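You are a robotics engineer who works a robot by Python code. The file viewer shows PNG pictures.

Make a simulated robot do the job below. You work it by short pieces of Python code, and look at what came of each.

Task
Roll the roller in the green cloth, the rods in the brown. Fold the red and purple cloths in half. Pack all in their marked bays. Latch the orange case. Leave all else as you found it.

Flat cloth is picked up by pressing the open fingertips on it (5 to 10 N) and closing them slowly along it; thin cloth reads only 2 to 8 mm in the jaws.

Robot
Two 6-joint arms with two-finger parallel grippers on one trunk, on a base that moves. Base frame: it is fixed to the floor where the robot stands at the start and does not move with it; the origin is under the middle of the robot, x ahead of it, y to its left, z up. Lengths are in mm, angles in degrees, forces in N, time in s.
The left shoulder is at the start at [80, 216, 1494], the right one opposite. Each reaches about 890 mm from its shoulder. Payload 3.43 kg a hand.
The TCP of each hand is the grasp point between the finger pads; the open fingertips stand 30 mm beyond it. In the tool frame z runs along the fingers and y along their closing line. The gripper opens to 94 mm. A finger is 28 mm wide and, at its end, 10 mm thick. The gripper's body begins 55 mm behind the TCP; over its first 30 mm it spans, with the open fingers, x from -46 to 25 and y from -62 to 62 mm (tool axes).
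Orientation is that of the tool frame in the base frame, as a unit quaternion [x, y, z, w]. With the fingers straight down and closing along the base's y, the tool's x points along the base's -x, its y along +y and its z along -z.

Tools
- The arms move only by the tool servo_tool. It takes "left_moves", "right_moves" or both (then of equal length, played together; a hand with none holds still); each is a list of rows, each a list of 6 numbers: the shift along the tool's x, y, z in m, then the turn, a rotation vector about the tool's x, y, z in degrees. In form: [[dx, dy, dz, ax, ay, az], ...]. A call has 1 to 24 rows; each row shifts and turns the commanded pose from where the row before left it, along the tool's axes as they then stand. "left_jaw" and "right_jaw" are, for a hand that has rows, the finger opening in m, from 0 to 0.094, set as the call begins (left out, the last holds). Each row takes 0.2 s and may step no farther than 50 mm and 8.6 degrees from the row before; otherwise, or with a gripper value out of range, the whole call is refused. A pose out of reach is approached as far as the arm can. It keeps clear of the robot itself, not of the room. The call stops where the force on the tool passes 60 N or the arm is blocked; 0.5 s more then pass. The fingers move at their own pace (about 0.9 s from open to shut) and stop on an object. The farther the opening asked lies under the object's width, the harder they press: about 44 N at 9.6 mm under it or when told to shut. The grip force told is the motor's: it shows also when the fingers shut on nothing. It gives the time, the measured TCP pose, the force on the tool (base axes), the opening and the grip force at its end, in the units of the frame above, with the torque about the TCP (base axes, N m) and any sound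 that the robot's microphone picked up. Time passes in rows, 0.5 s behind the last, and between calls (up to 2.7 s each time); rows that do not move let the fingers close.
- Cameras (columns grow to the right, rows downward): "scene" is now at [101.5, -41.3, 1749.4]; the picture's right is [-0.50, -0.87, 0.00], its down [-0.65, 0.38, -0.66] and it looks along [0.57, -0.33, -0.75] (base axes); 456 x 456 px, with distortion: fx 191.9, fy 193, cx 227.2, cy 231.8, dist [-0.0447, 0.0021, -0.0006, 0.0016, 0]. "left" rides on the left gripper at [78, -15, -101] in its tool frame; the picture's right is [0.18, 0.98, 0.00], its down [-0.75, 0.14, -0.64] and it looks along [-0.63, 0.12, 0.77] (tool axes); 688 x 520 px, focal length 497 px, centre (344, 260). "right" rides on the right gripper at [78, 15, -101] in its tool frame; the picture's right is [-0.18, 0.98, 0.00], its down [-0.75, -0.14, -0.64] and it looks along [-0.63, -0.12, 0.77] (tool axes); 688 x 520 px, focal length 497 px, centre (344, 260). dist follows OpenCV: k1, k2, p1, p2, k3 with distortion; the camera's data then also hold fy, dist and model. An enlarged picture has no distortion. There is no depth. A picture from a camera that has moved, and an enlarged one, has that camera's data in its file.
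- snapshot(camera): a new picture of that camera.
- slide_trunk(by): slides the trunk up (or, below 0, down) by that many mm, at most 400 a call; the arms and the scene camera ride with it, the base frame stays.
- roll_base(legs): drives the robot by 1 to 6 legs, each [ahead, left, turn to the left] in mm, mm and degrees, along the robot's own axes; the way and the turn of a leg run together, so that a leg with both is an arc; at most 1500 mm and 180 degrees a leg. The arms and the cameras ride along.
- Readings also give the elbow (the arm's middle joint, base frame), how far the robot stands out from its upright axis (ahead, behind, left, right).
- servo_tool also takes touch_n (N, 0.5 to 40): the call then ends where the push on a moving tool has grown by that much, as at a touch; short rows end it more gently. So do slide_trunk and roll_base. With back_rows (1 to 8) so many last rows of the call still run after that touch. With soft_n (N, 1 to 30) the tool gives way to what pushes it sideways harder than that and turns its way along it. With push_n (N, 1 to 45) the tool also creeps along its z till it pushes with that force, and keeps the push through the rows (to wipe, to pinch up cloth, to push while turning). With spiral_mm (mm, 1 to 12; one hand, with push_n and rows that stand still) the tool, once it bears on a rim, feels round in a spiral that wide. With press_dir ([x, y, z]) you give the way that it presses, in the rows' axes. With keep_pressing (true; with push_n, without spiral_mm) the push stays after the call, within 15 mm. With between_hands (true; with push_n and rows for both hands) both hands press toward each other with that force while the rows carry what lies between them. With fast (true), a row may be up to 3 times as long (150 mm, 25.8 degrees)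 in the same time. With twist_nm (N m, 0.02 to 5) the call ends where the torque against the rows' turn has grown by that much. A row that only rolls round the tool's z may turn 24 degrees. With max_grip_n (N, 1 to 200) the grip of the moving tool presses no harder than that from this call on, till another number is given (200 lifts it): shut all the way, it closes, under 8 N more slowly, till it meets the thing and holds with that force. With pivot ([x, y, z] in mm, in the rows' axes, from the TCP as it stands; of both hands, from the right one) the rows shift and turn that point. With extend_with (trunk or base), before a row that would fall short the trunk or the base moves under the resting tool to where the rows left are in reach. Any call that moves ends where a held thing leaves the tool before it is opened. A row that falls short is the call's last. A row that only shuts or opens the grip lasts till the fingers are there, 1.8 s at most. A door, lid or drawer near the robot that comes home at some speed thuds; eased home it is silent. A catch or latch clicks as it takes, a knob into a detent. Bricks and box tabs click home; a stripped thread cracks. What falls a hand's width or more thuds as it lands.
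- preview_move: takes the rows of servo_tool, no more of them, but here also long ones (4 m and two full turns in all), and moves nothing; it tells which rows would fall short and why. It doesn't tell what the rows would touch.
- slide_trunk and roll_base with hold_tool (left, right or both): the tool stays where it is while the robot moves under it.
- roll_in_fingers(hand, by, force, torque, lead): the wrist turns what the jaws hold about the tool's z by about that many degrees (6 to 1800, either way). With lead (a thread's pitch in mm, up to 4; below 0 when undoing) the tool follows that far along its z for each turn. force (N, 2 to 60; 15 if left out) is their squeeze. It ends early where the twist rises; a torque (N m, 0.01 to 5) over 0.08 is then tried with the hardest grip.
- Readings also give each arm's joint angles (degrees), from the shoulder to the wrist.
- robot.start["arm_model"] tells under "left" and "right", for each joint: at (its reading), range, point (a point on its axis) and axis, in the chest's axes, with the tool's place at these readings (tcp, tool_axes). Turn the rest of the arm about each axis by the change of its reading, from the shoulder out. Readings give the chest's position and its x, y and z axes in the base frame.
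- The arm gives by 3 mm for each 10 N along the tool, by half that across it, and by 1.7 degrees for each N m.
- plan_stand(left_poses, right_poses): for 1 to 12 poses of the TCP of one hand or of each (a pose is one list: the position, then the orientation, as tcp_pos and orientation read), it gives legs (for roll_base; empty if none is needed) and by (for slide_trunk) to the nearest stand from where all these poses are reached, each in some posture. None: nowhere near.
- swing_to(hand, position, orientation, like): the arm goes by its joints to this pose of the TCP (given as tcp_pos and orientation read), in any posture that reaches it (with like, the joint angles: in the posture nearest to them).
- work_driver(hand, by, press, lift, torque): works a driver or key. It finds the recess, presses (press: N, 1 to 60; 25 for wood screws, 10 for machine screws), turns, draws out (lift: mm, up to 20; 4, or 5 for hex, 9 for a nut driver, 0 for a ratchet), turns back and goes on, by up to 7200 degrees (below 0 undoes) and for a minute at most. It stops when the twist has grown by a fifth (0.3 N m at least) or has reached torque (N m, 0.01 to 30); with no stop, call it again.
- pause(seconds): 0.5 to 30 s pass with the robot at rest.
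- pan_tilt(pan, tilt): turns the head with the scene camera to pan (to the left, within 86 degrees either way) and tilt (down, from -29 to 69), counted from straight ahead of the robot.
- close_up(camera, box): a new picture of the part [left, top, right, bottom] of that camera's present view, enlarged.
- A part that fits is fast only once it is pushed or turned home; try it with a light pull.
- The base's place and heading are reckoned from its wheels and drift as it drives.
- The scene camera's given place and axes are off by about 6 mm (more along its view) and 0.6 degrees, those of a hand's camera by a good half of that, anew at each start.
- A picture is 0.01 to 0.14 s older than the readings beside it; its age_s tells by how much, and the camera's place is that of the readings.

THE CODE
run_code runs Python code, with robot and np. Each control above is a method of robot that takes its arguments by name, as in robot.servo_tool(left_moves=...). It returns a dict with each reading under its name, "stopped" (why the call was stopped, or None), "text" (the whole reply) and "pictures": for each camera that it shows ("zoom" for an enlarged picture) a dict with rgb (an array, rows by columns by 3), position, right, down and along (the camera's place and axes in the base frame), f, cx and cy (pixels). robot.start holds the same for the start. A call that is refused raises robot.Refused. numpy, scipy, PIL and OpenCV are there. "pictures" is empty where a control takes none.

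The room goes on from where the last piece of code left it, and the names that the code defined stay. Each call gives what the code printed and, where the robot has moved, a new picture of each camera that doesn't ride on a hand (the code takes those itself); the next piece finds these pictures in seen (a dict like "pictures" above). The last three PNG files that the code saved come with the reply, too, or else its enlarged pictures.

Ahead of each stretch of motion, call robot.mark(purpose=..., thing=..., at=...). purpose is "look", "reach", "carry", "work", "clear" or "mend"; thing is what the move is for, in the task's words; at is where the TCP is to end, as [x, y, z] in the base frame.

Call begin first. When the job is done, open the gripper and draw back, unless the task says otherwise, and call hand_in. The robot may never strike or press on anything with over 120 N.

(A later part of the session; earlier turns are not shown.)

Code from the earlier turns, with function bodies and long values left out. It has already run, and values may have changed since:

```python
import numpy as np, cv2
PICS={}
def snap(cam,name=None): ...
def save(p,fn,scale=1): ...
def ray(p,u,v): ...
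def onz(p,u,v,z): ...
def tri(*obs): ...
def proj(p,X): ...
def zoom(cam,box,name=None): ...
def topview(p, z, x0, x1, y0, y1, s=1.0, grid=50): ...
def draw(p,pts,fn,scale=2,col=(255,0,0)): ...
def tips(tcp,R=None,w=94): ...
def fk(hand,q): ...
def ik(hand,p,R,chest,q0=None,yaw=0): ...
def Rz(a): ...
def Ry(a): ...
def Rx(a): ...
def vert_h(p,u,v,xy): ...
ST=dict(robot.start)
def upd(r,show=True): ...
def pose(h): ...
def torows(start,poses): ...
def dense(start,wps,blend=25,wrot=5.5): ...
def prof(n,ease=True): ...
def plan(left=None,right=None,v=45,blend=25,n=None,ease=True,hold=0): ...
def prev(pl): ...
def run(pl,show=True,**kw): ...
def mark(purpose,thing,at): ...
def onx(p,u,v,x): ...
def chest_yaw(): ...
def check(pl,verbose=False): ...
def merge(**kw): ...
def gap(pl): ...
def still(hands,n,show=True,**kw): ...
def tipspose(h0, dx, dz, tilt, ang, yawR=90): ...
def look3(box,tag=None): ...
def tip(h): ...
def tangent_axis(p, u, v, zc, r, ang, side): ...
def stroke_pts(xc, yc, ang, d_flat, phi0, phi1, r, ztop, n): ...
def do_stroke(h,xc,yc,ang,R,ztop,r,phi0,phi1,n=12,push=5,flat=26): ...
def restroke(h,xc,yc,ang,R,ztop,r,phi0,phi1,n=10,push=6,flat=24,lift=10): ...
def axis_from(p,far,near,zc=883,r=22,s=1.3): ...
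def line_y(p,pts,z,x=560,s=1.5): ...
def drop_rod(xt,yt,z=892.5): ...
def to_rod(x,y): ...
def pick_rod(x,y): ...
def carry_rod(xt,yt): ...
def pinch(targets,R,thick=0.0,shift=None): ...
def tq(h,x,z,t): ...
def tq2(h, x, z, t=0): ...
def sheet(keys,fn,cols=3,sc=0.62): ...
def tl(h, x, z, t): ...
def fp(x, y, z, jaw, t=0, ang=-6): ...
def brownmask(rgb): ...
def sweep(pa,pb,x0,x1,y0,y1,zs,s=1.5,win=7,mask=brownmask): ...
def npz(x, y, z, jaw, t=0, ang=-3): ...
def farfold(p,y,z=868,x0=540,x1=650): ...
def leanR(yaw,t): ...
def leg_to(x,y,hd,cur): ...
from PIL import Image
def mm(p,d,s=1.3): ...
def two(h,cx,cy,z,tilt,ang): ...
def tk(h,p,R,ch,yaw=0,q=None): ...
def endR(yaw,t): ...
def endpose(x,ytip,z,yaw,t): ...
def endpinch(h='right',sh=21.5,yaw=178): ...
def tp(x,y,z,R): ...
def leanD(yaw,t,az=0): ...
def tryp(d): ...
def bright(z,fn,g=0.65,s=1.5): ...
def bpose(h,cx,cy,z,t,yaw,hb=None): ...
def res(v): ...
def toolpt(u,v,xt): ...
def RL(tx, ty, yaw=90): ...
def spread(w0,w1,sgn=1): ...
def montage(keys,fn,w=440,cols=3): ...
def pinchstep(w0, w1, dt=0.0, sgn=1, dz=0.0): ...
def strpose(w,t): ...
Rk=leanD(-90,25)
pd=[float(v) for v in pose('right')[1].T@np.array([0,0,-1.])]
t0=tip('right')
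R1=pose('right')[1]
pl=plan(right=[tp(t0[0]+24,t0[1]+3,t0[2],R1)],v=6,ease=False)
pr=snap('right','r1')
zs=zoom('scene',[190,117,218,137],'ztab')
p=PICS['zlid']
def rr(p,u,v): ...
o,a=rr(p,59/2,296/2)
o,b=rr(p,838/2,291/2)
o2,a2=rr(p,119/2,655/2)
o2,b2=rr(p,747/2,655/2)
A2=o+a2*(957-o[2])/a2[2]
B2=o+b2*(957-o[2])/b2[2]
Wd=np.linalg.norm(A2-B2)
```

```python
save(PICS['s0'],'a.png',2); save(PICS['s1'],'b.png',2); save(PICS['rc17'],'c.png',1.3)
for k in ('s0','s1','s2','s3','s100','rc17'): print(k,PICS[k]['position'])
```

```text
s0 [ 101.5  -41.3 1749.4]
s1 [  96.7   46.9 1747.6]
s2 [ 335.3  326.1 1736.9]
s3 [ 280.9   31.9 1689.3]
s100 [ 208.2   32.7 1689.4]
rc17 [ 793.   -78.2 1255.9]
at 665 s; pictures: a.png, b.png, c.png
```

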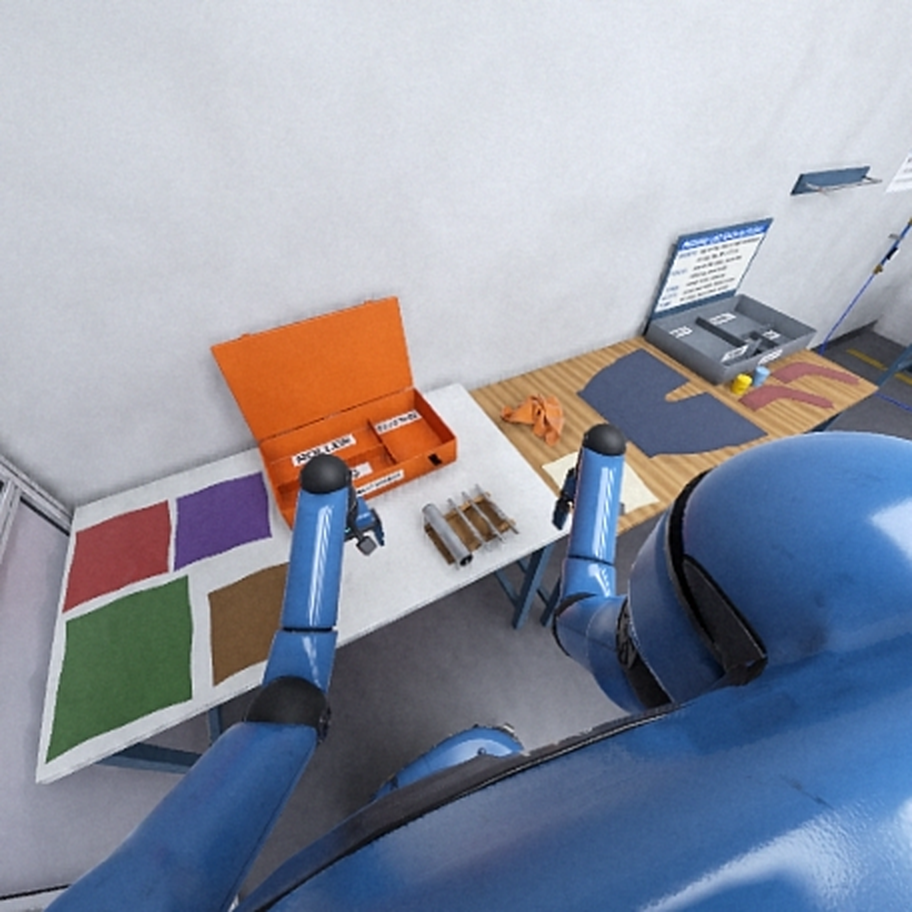

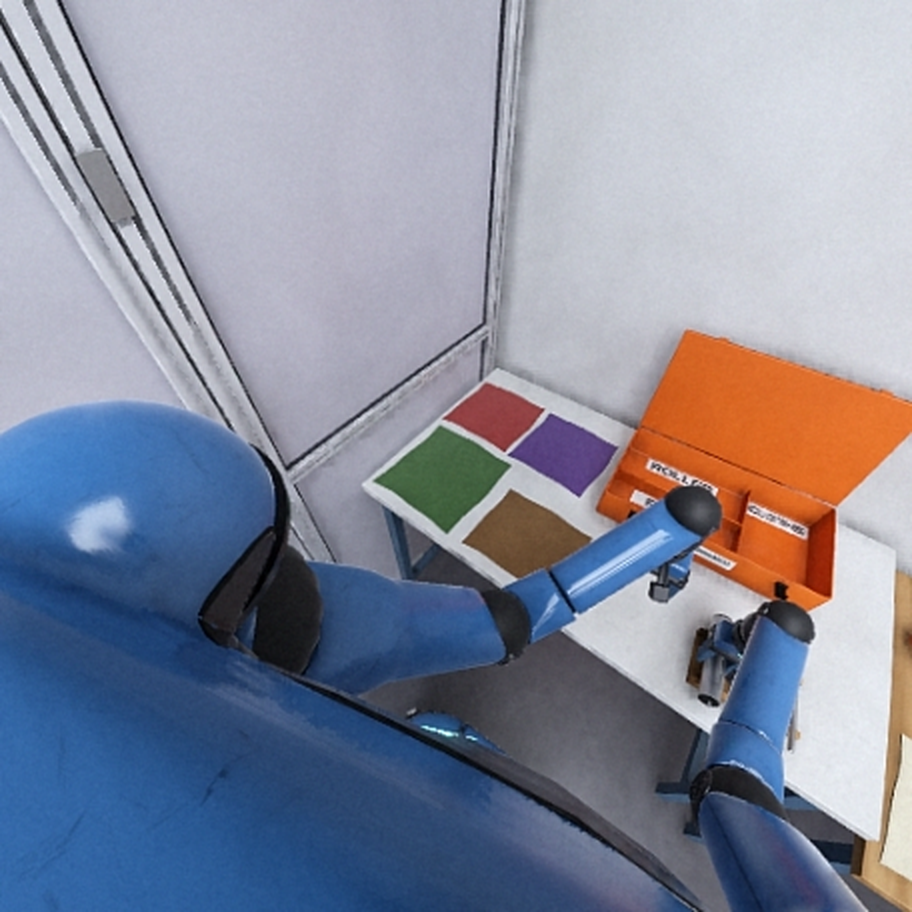

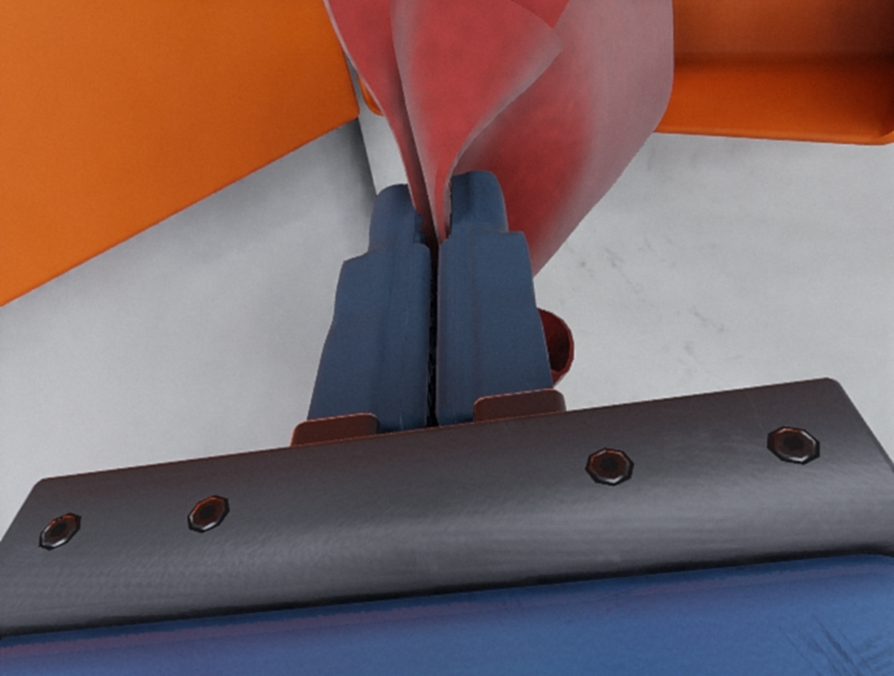

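```python
zs=zoom('scene',[40,90,150,200],'zpost'); bright(zs,'z1.png',1.0,2.0)
zs=zoom('scene',[290,165,400,225],'zwood'); bright(zs,'z2.png',1.0,2.0)
im=Image.fromarray(np.asarray(PICS['s1']['rgb']).astype('uint8')).crop((215,80,295,200)).resize((640,960),Image.LANCZOS); im.save('z3.png')
```

```text
at 665 s; pictures: z1.png, z2.png, z3.png
```

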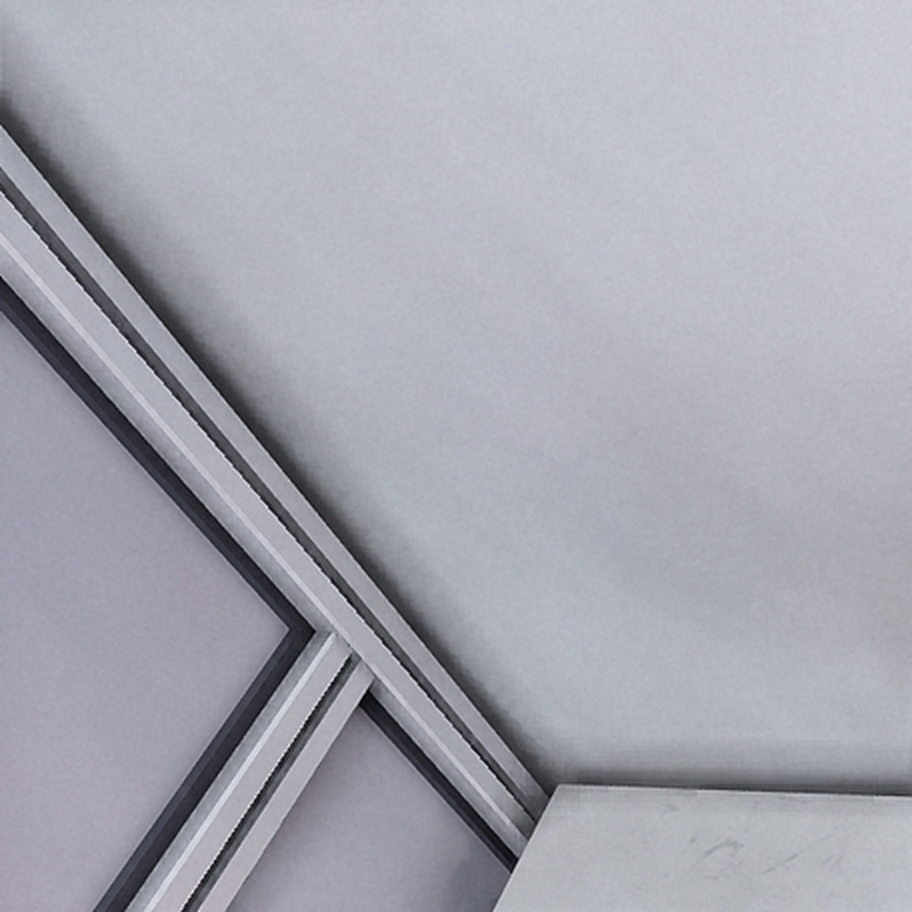

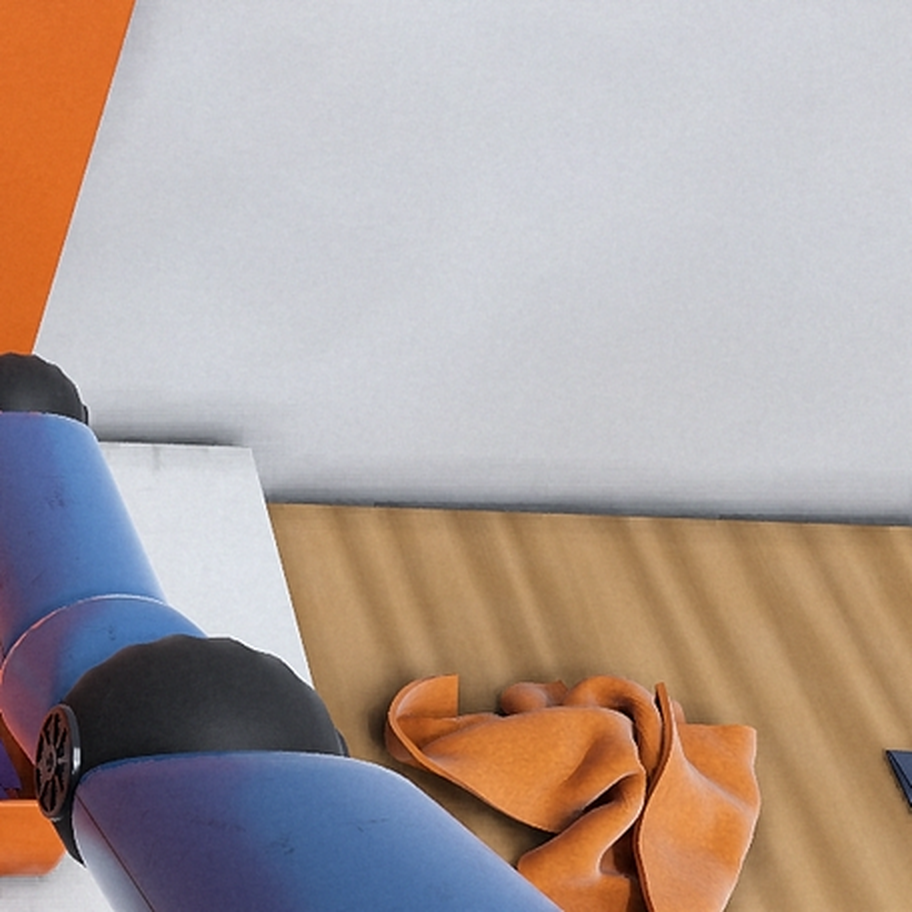

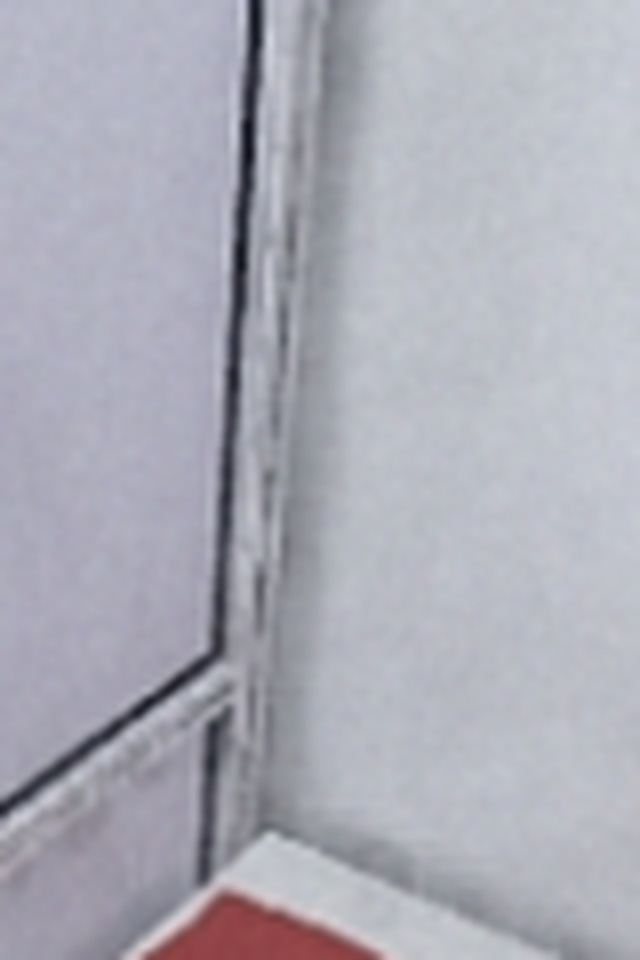

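```python
pz=PICS['zpost']; s1=PICS['s1']
print('junction',tri((pz,355/2,657/2),(s1,215+232/8,80+690/8)))
def az(p,u,v):
    o,d=rr(p,u,v); return o[:2],d[:2]/np.linalg.norm(d[:2])
for (u1,v1,u2,v2) in ((0,125,326,20),(553,792,268,780),(280,465,298,350)):
    o1,d1=az(pz,u1/2,v1/2); o2,d2=az(s1,215+u2/8,80+v2/8)
    t=np.linalg.solve(np.c_[d1,-d2],o2-o1); print('post edge',(o1+d1*t[0]).round(0))
print(mm(pz,{'table corner':(558,785,860),'table b':(905,796,860)},s=2))
print(mm(PICS['zwood'],{'table corner':(252,448,860),'wood z760':(275,503,760),'wood z800':(275,503,800)},s=2))
```

```text
junction (array([1138.6,  636.8, 1029.6]), [1.7, 1.7])
post edge [1190.  631.]
post edge [1178.  614.]
post edge [1190.  630.]
{'table corner': [1187.1, 614.0, 860.0], 'table b': [1175.1, 335.5, 860.0]}
{'table corner': [1124.9, -660.5, 860.0], 'wood z760': [1156.3, -729.5, 760.0], 'wood z800': [1123.4, -703.3, 800.0]}
at 665 s; pictures: none, as the robot has not moved
```

```python
t0=tip('right'); R1=pose('right')[1]
mark('reach','lid of the orange case',list(tp(1137,-150,1203,leanD(-90,40))[0]))
W=[tp(t0[0]-20,t0[1]+2,930,R1),tp(1015,-345,1040,leanD(-90,28)),tp(1040,-215,1200,leanD(-90,38)),tp(1095,-150,1256,leanD(-90,40))]
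pl=plan(right=W,v=45,blend=40)
print(check(pl)); prev(pl)
```

```text
right rows 13 ik worst 0.0 elbow min z 1163 end q [-18.  56.   0.  69. -11. -87. 105.]
None
every row is in reach
at 665 s; pictures: scene
```

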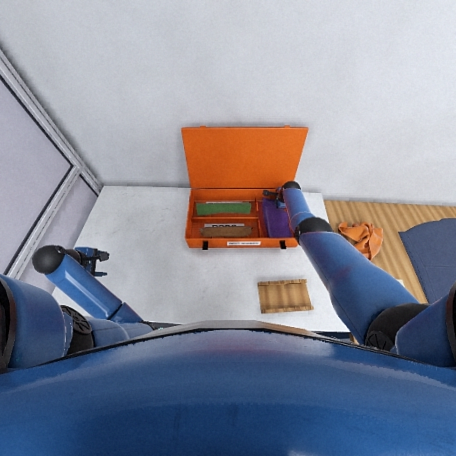

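```python
pl=plan(right=[tp(t0[0]-22,t0[1]+2,925,R1),tp(985,-362,1000,leanD(-90,24))],v=45,blend=20)
r=run(pl,False)
pr=snap('right','rfin'); bright(pr,'r0.png',0.7,1.3)
pl=plan(right=[tp(1030,-225,1190,leanD(-90,38)),tp(1095,-150,1256,leanD(-90,40))],v=45,blend=40)
r=run(pl,right_jaw=0.060)
pr=snap('right','r1'); save(pr,'r1.png',1.3)
zs=zoom('scene',[248,190,303,245],'zs'); bright(zs,'zs.png',0.7,2.0)
```

```text
t 669.4 stopped None
  left [639.6, 346.5, 1039.6] F [0.5, 1.0, -2.4] w 60.0 g 0.0 q [51.0, 0.5, 0.0, 123.6, 14.8, -111.9, 46.2]
  right [1076.0, -148.6, 1278.7] F [-2.4, -0.5, 2.6] w 59.8 g 0.0 q [-18.3, 56.7, 0.0, 69.0, -12.0, -87.4, 104.7]
  > right joints allow a turn about the tool's z of: [60.0, -270.0]
  base [290.1, -121.8, -0.1] chest [292.5, -120.4, 1449.7]
at 669 s; pictures: scene, r0.png, r1.png, zs.png
```

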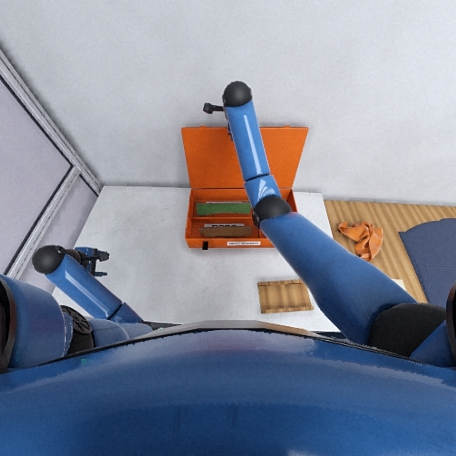

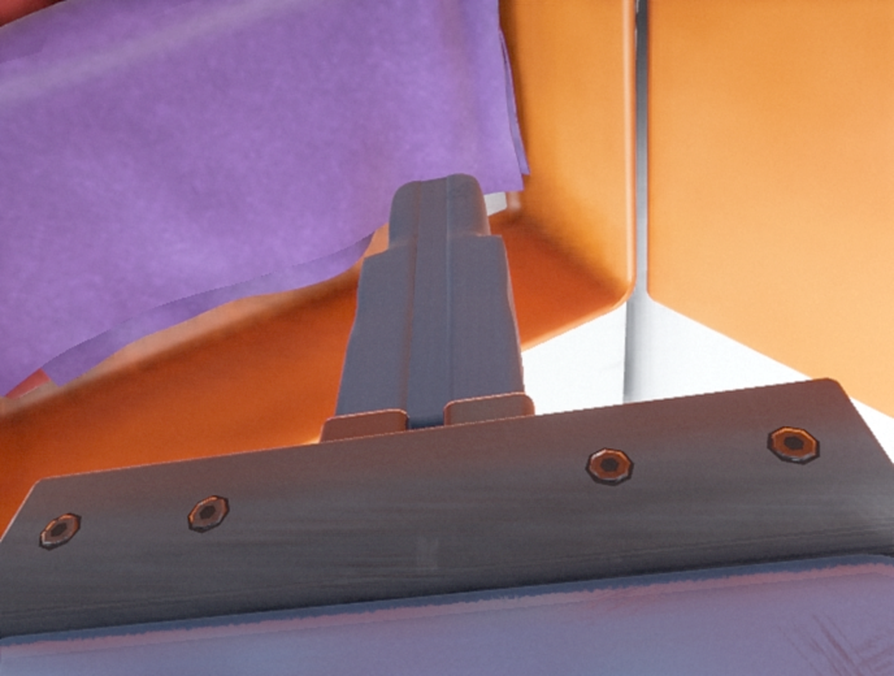

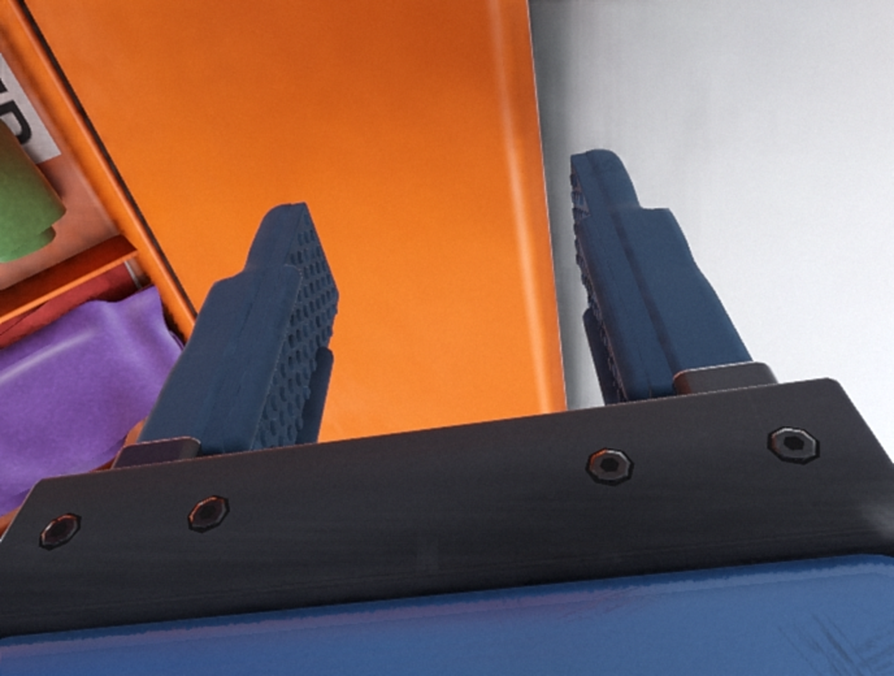

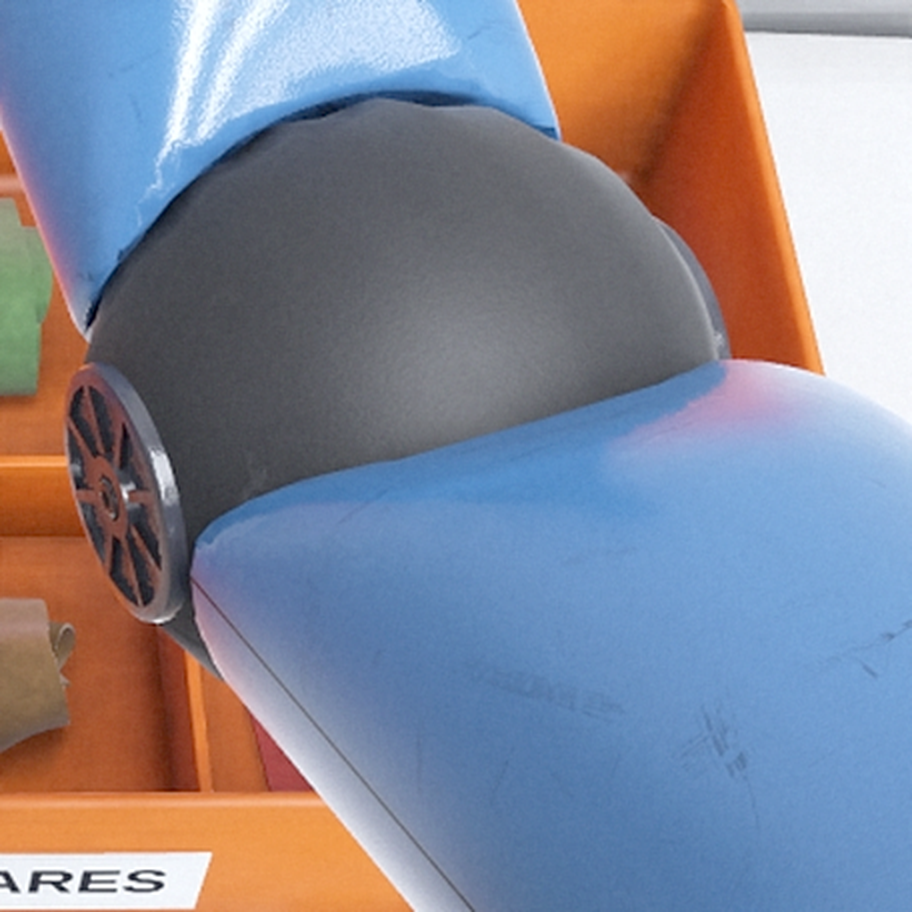

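```python
a=PICS['r1']
def plane(p,q1,q2,s=1.3):
    o,d1=rr(p,q1[0]/s,q1[1]/s); _,d2=rr(p,q2[0]/s,q2[1]/s); n=np.cross(d1,d2); return o,n/np.linalg.norm(n)
def hit(pl_,p,u,v,bias=(0,0,0)):
    o,d=rr(p,u,v); o=o+np.array(bias); return o+d*((pl_[0]-o)@pl_[1])/(d@pl_[1])
z=zoom('right',[340,0,500,121],'ze'); save(z,'z1.png',1.3)
zs=zoom('scene',[268,117,296,137],'ztab2'); bright(zs,'z2.png',0.9,2.0)
Pb=plane(a,(529,0),(567,410)); Pf=plane(a,(499,50),(549,400))
print('planes',Pb[1].round(3),Pf[1].round(3))
zt=PICS['ztab']
for b in ((0,0,0),(5,0,0)):
    print('back',hit(Pb,zt,850/2,459/2,b).round(1),'front',hit(Pf,zt,850/2,505/2,b).round(1))
# lid right edge and hinge from the last bay picture and this one
f=PICS['rfin']
Ph1=plane(f,(648,5),(648,285)); Ph2=plane(a,(45,10),(195,315))
print(Ph1[1].round(3),Ph2[1].round(3))
A=np.array([[Ph1[1][0],Ph1[1][2]],[Ph2[1][0],Ph2[1][2]]]); y=-300
bb=np.array([Ph1[0]@Ph1[1]-Ph1[1][1]*y,Ph2[0]@Ph2[1]-Ph2[1][1]*y]); print('lid lower edge',np.linalg.solve(A,bb))
```

```text
planes [-0.7  0.  -0.7] [-0.8 -0.  -0.7]
back [1154.8  -84.3 1228.7] front [1139.   -84.8 1231.2]
back [1147.8  -84.9 1236. ] front [1133.4  -85.3 1237.8]
[-0.8 -0.  -0.6] [-1.   0.  -0.2]
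lid lower edge [1078.1  951.5]
at 669 s; pictures: z1.png, z2.png
```

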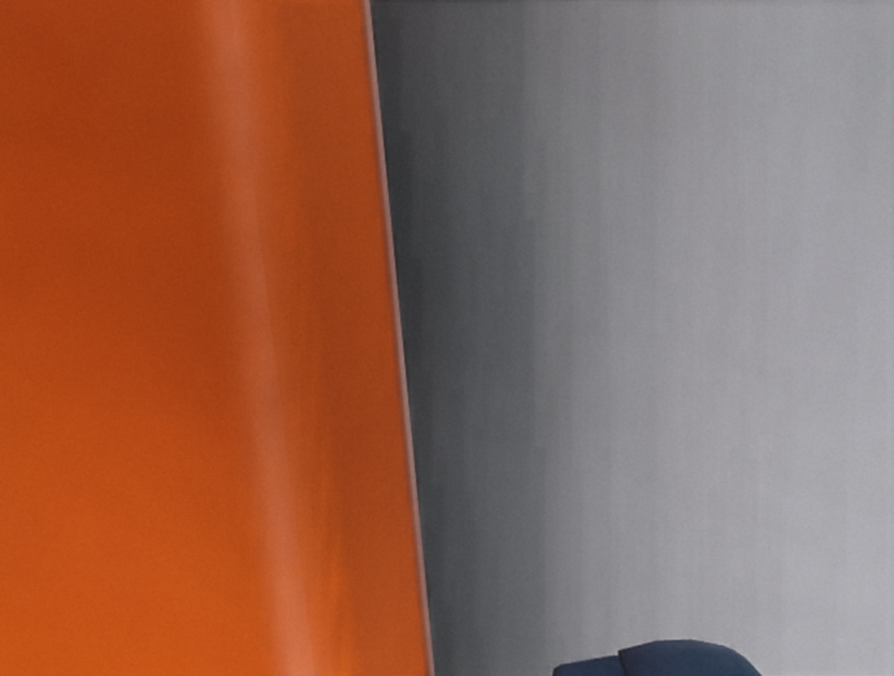

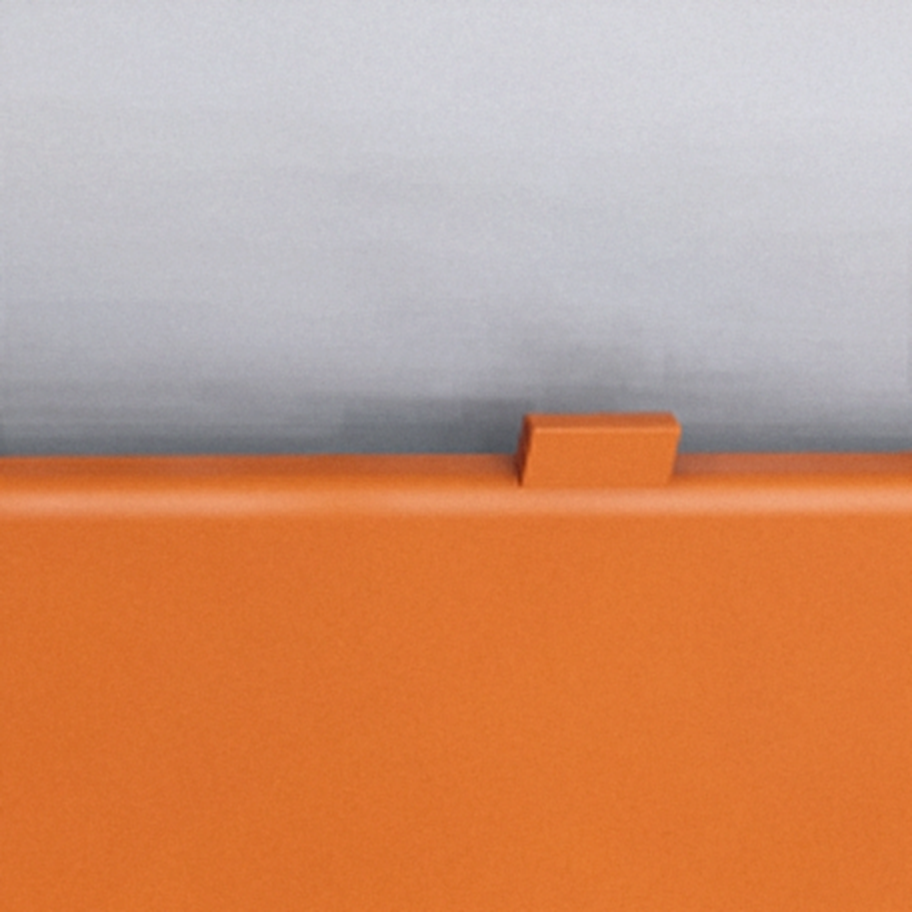

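```python
print(pose('right')); print(tip('right'))
p=snap('right','r_lid0'); save(p,'a.png',1.5)
s=snap('scene','s_lid0'); save(s,'b.png',2)
```

```text
(array([1076. , -148.6, 1278.7]), array([[ 0. ,  0.8,  0.6],
       [ 1. ,  0. , -0. ],
       [-0. ,  0.6, -0.8]]))
[1095.2 -148.8 1255.6]
at 669 s; pictures: a.png, b.png
```

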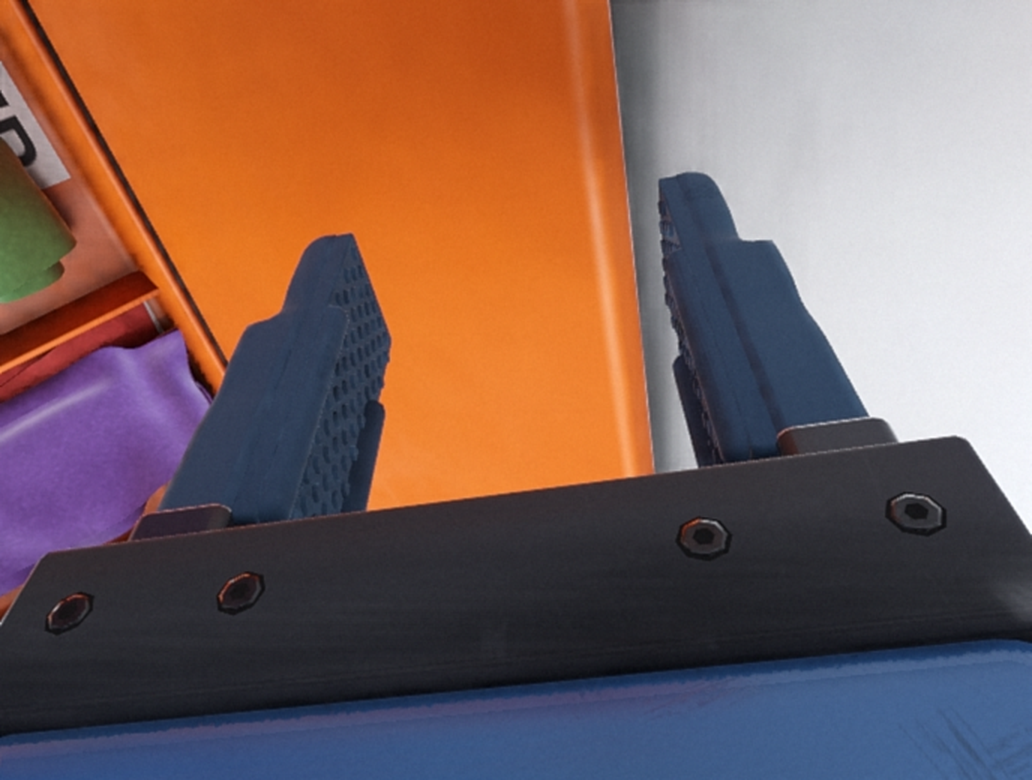

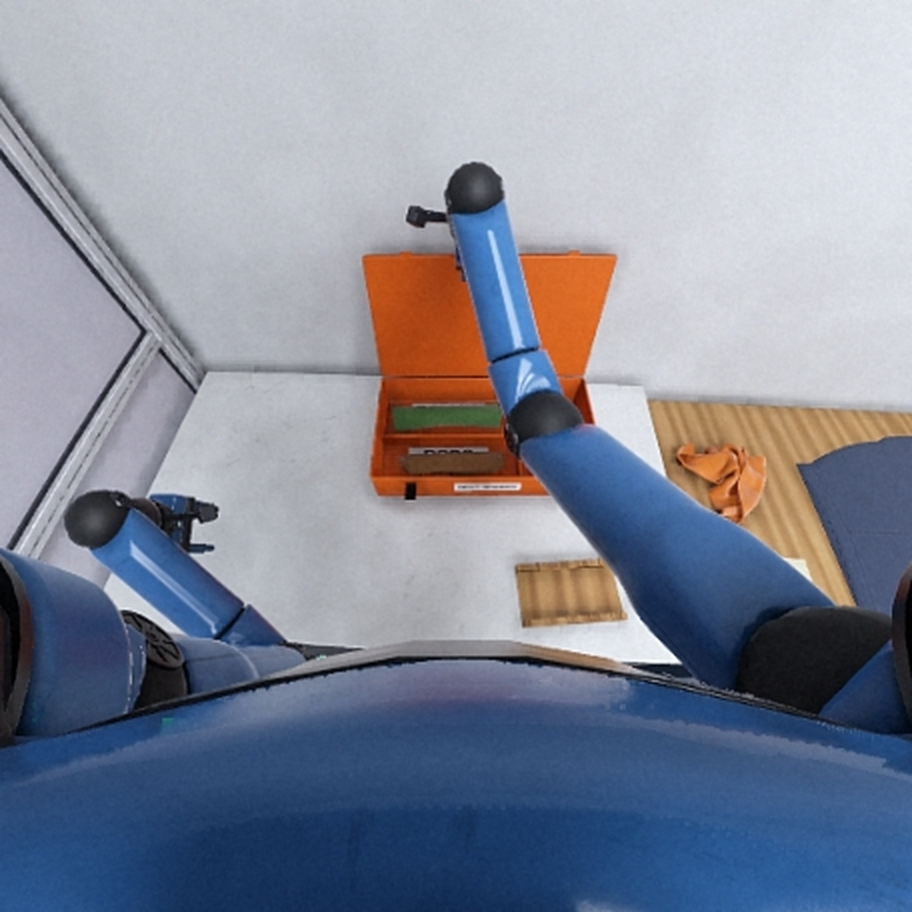

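```python
p=PICS['r_lid0'] if 'r_lid0' in PICS else p
g=p['rgb'].astype(float)
pts=[]
for v in range(10,300,20):
    row=g[v,380:445]; sat=row[:,0]-row[:,2]
    i=np.where(sat>40)[0].max(); pts.append((380+i+0.5,v))
print(pts)
P,R=pose('right'); a=R[:,2]; b=R[:,1]; T=tip('right')
for (u,v) in pts[::3]:
    o,d=rr(p,u,v)
    for dep in (49,54,59):
        s=(dep+ (T-o)@a)/(d@a); X=o+s*d
        print(v,dep,X.round(1),'b',round((X-T)@b,1),end=' | ')
    print()
# finger pad inner edge
for name,(u,v) in dict(far=(659/1.5,178/1.5),near=(353/1.5,233/1.5)).items():
    o,d=rr(p,u,v); s=((T-o)@a)/(d@a); X=o+s*d; print(name,X.round(1),(X-T)@R)
print(ST['right_joint angles'],ST.get('right_opening'))
```

```text
[(np.float64(406.5), 10), (np.float64(408.5), 30), (np.float64(410.5), 50), (np.float64(412.5), 70), (np.float64(414.5), 90), (np.float64(416.5), 110), (np.float64(418.5), 130), (np.float64(420.5), 150), (np.float64(422.5), 170), (np.float64(424.5), 190), (np.float64(426.5), 210), (np.float64(428.5), 230), (np.float64(430.5), 250), (np.float64(431.5), 270), (np.float64(433.5), 290)]
10 49 [1147.7 -118.5 1235.3] b 27.5 | 10 54 [1151.2 -119.8 1231.7] b 27.8 | 10 59 [1154.6 -121.1 1228.1] b 28.2 | 
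70 49 [1147.7 -138.6 1235.5] b 27.5 | 70 54 [1151.2 -140.4 1231.9] b 27.8 | 70 59 [1154.6 -142.3 1228.3] b 28.2 | 
130 49 [1147.7 -162.  1235.7] b 27.5 | 130 54 [1151.1 -164.5 1232.1] b 27.9 | 130 59 [1154.6 -167.  1228.5] b 28.2 | 
190 49 [1147.6 -189.7 1235.9] b 27.6 | 190 54 [1151.1 -192.9 1232.3] b 27.9 | 190 59 [1154.6 -196.2 1228.7] b 28.3 | 
250 49 [1147.6 -222.9 1236.1] b 27.6 | 250 54 [1151.1 -227.1 1232.6] b 28.0 | 250 59 [1154.5 -231.3 1229. ] b 28.3 | 
far [1118.3 -135.1 1274.8] [13.7 30.   0. ]
near [1072.6 -135.5 1236.8] [ 13.4 -29.4  -0. ]
[-18.3, 56.7, 0.0, 69.0, -12.0, -87.4, 104.7] None
at 669 s; pictures: none, as the robot has not moved
```

```python
R40=leanD(-90,40); a=R40[:,2]; b=R40[:,1]
T=tip('right'); G=T+64*a+1.5*b
print(G)
mark('reach','lid of the orange case',(G-30*a).round().tolist())
pl=plan(right=[tp(*G,R40)],v=12)
check(pl)
r=run(pl,touch_n=7)
print(tip('right'))
p=snap('right','r_lid1'); save(p,'a.png',1.5)
```

```text
[1137.5 -148.8 1207.6]
right rows 7 ik worst 0.0 elbow min z 1283 end q [-17.  61.   0.  51. -11. -73. 106.]
t 673.0 stopped None
  left [639.7, 346.7, 1039.6] F [0.5, 1.1, -2.4] w 60.0 g 0.1 q [51.0, 0.5, 0.0, 123.6, 14.8, -111.9, 46.2]
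  right [1118.8, -149.5, 1229.3] F [-1.9, 0.4, 3.3] w 59.8 g 0.1 q [-16.9, 60.4, 0.0, 51.4, -11.2, -73.2, 106.2]
  > right joints allow a turn about the tool's z of: [60.0, -270.0]
  base [290.1, -121.8, -0.0] chest [292.6, -120.3, 1449.7]
[1138.1 -149.5 1206.4]
at 673 s; pictures: scene, a.png
```

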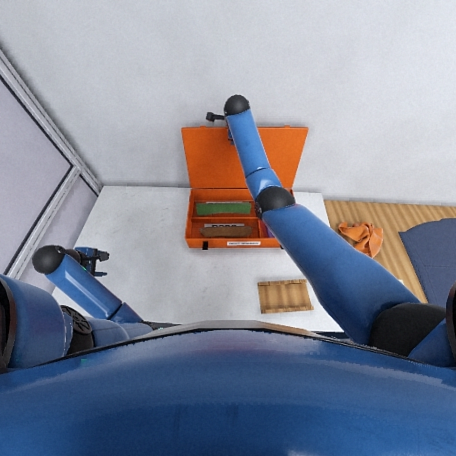

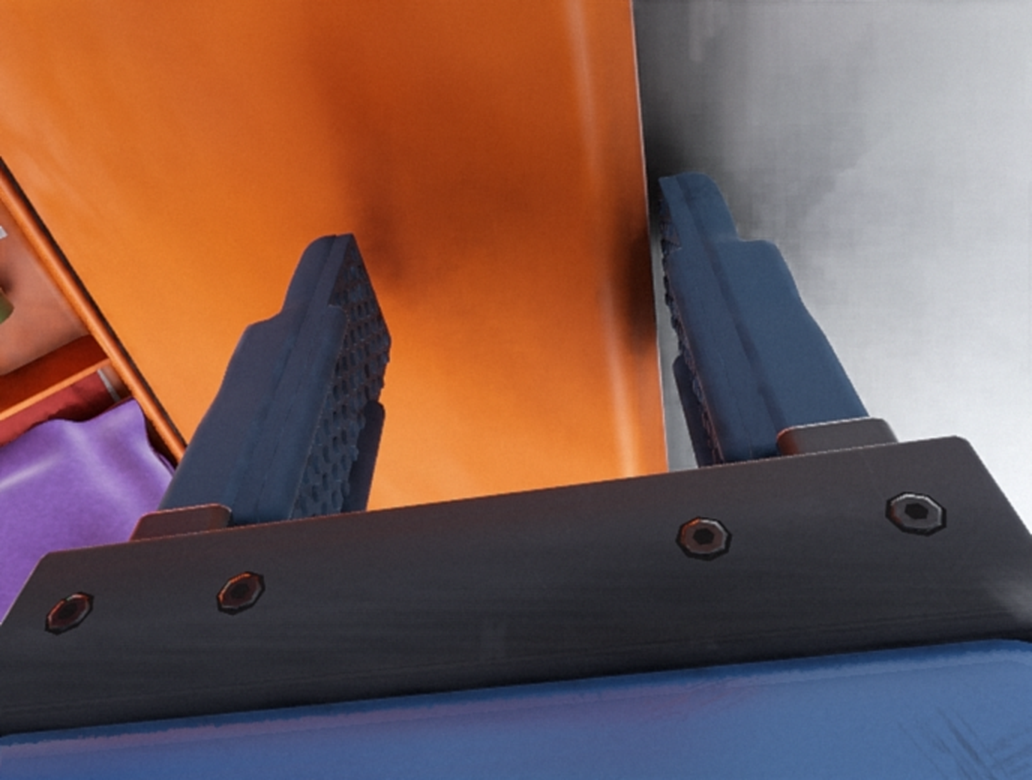

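```python
def edgepts(p,u0,u1,vs):
    g=p['rgb'].astype(float); pts=[]
    for v in vs:
        row=g[v,u0:u1]; sat=(row[:,0]-row[:,2])/(row.sum(1)+30)
        i=np.where(sat>0.12)[0].max(); pts.append((u0+i+0.5,v))
    return np.array(pts)
def plane_of(p,pts):
    ds=np.array([rr(p,u,v)[1] for u,v in pts]); ds/=np.linalg.norm(ds,axis=1)[:,None]
    n=np.linalg.svd(ds)[2][-1]; return n,np.array(p['position'])
p0=PICS['r_lid0']; p1=PICS['r_lid1']
e0=edgepts(p0,380,445,range(10,300,10)); e1=edgepts(p1,380,450,list(range(5,110,8))+list(range(260,310,8)))
print(e1)
n0,o0=plane_of(p0,e0); n1,o1=plane_of(p1,e1)
for y in(-135,-149,-165):
    A=np.array([[n0[0],n0[2]],[n1[0],n1[2]]]); B=np.array([n0@o0-n0[1]*y,n1@o1-n1[1]*y]); print(y,np.linalg.solve(A,B))
P,R=pose('right'); a=R[:,2]; b=R[:,1]; T=tip('right')
for dep in(-15,-10,-5,0):
    o,d=rr(p1,*e1[10]); s=(dep+(T-o)@a)/(d@a); X=o+s*d; print(dep,X,(X-T)@b)
z=zoom('right',[380,90,520,260],'zl'); save(z,'a.png',1)
z=zoom('scene',[200,105,270,160],'zl2'); save(z,'b.png',1.5)
```

```text
[[420.5   5. ]
 [421.5  13. ]
 [422.5  21. ]
 [422.5  29. ]
 [423.5  37. ]
 [423.5  45. ]
 [424.5  53. ]
 [424.5  61. ]
 [425.5  69. ]
 [425.5  77. ]
 [426.5  85. ]
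 [427.5  93. ]
 [427.5 101. ]
 [428.5 109. ]
 [440.5 260. ]
 [440.5 268. ]
 [441.5 276. ]
 [442.5 284. ]
 [442.5 292. ]
 [443.5 300. ]
 [444.5 308. ]]
-135 [1156.5 1226.2]
-149 [1157.4 1225.4]
-165 [1158.4 1224.4]
-15 [1148.1 -119.6 1234.4] 25.74838369998863
-10 [1151.7 -121.6 1230.8] 26.22481912509831
-5 [1155.3 -123.6 1227.3] 26.70125455020799
0 [1158.9 -125.6 1223.8] 27.17768997531735
at 673 s; pictures: a.png, b.png
```

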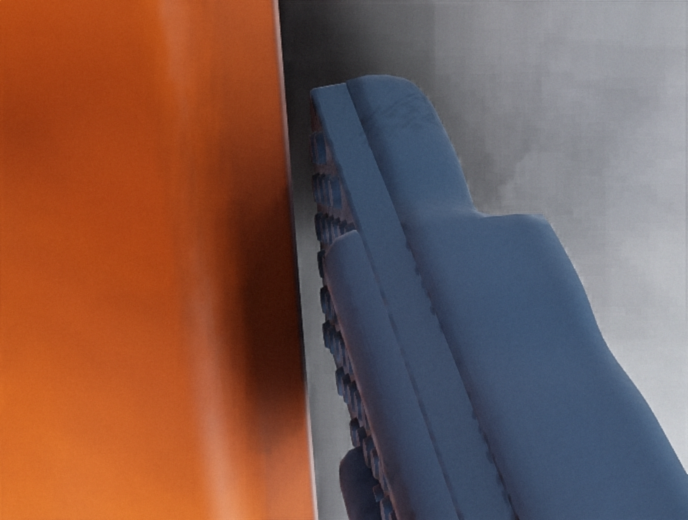

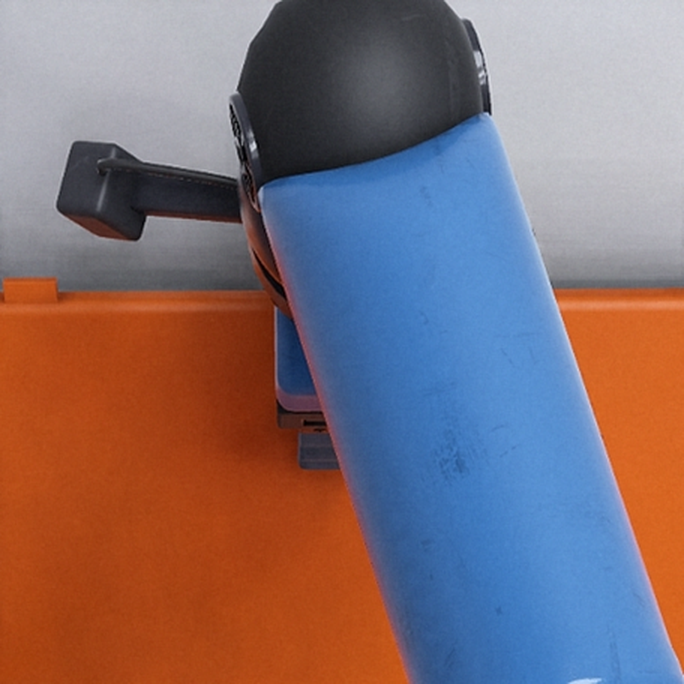

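```python
a=R40[:,2]; b=R40[:,1]
def Fw(x,z,w,R,y=-149.3): 
    c=np.array([x,y,z])-w/2*R[:,1]; return tp(*c,R)
mark('work','lid of the orange case',[770,-149,1000])
pl=plan(right=[Fw(1160,1221.5,60,R40),Fw(1150,1221.5,60,R40),Fw(1131,1223.5,60,R40)],v=8,blend=4)
check(pl)
r=run(pl,touch_n=20)
print(tip('right'))
p=snap('right','r_lid2'); save(p,'a.png',1.5)
z=zoom('scene',[172,112,320,215],'zl3'); save(z,'b.png',1.5)
```

```text
right rows 6 ik worst 0.0 elbow min z 1268 end q [-18.  54.   0.  64. -11. -79. 106.]
t 675.0 stopped None
  left [639.5, 346.7, 1039.6] F [0.5, 1.0, -2.4] w 60.0 g 0.1 q [51.0, 0.5, 0.0, 123.6, 14.8, -111.9, 46.2]
  right [1088.3, -149.7, 1229.4] F [1.1, 0.5, 6.2] w 60.0 g 1.3 q [-17.6, 54.0, 0.0, 64.4, -11.1, -79.5, 105.7]
  > right joints allow a turn about the tool's z of: [60.0, -270.0]
  base [290.1, -121.8, -0.0] chest [292.3, -120.3, 1449.7]
[1107.7 -149.5 1206.5]
at 675 s; pictures: scene, a.png, b.png
```

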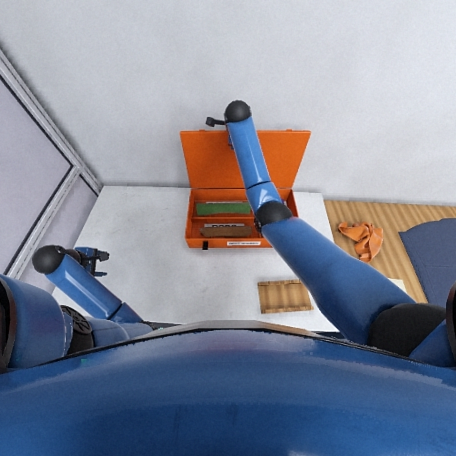

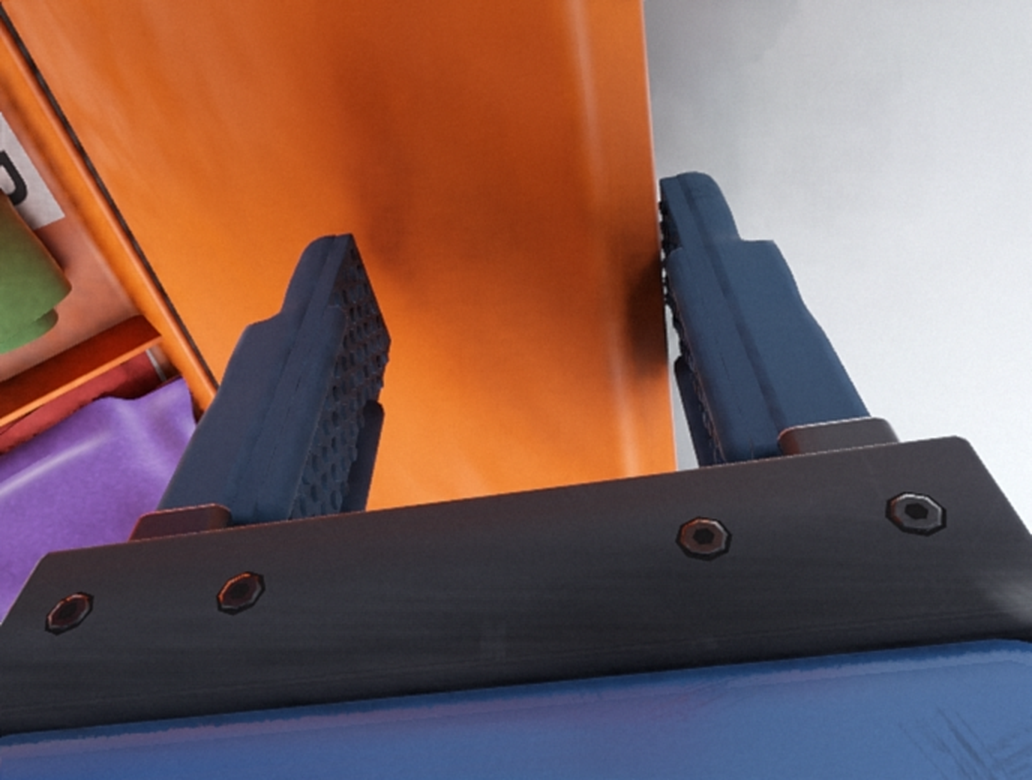

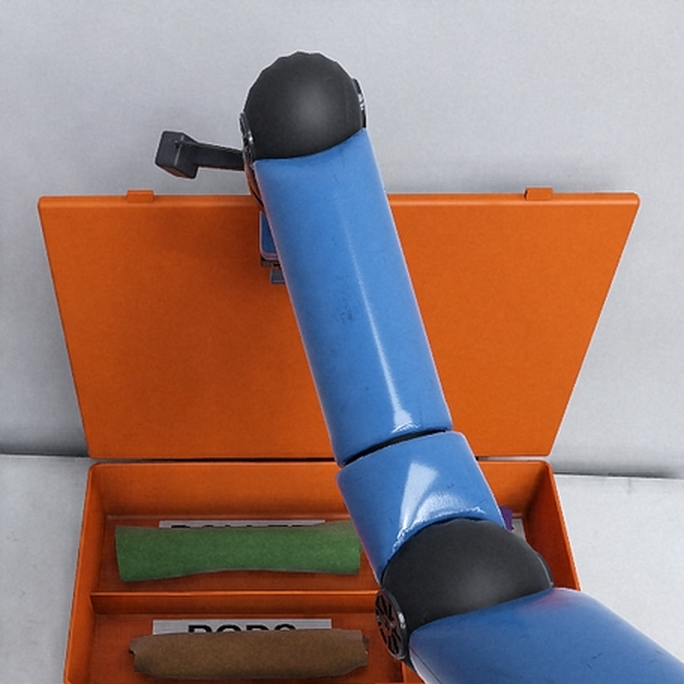

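```python
z=PICS['zl3']; print(z['rgb'].shape)
s=684/z['rgb'].shape[1]
def two(z,A,B,W,s):
    o,d1=rr(z,A[0]/s,A[1]/s); o,d2=rr(z,B[0]/s,B[1]/s)
    # same x+z plane: points at equal z
    k=d1[2]/d2[2]; t=W/np.linalg.norm(d1-k*d2); return (o+t*d1).round(1),(o+t*k*d2).round(1)
for W in(515,521,527):
    print(W,'top',two(z,(38,200),(640,196),W,s),'bottom',two(z,(89,457),(551,456),W,s),'rim',two(z,(88,464),(552,462),W,s))
zz=zoom('scene',[178,122,208,152],'c1'); save(zz,'a.png',1)
zz=zoom('scene',[180,175,210,205],'c2'); save(zz,'b.png',1)
```

```text
(456, 456, 3)
515 top (array([1097.9,   64.1, 1244.6]), array([1103.1, -450.9, 1244.6])) bottom (array([1065.6,   63.9,  965.2]), array([1066.6, -451.1,  965.2])) rim (array([1055.6,   64.1,  964.8]), array([1058.1, -450.9,  964.8]))
521 top (array([1106.1,   66.3, 1239.4]), array([1111.4, -454.7, 1239.4])) bottom (array([1073.4,   66. ,  956.7]), array([1074.5, -455. ,  956.7])) rim (array([1063.4,   66.3,  956.3]), array([1065.9, -454.7,  956.3]))
527 top (array([1114.3,   68.4, 1234.2]), array([1119.7, -458.6, 1234.2])) bottom (array([1081.3,   68.2,  948.3]), array([1082.3, -458.8,  948.3])) rim (array([1071.1,   68.4,  947.9]), array([1073.6, -458.6,  947.9]))
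at 675 s; pictures: a.png, b.png
```

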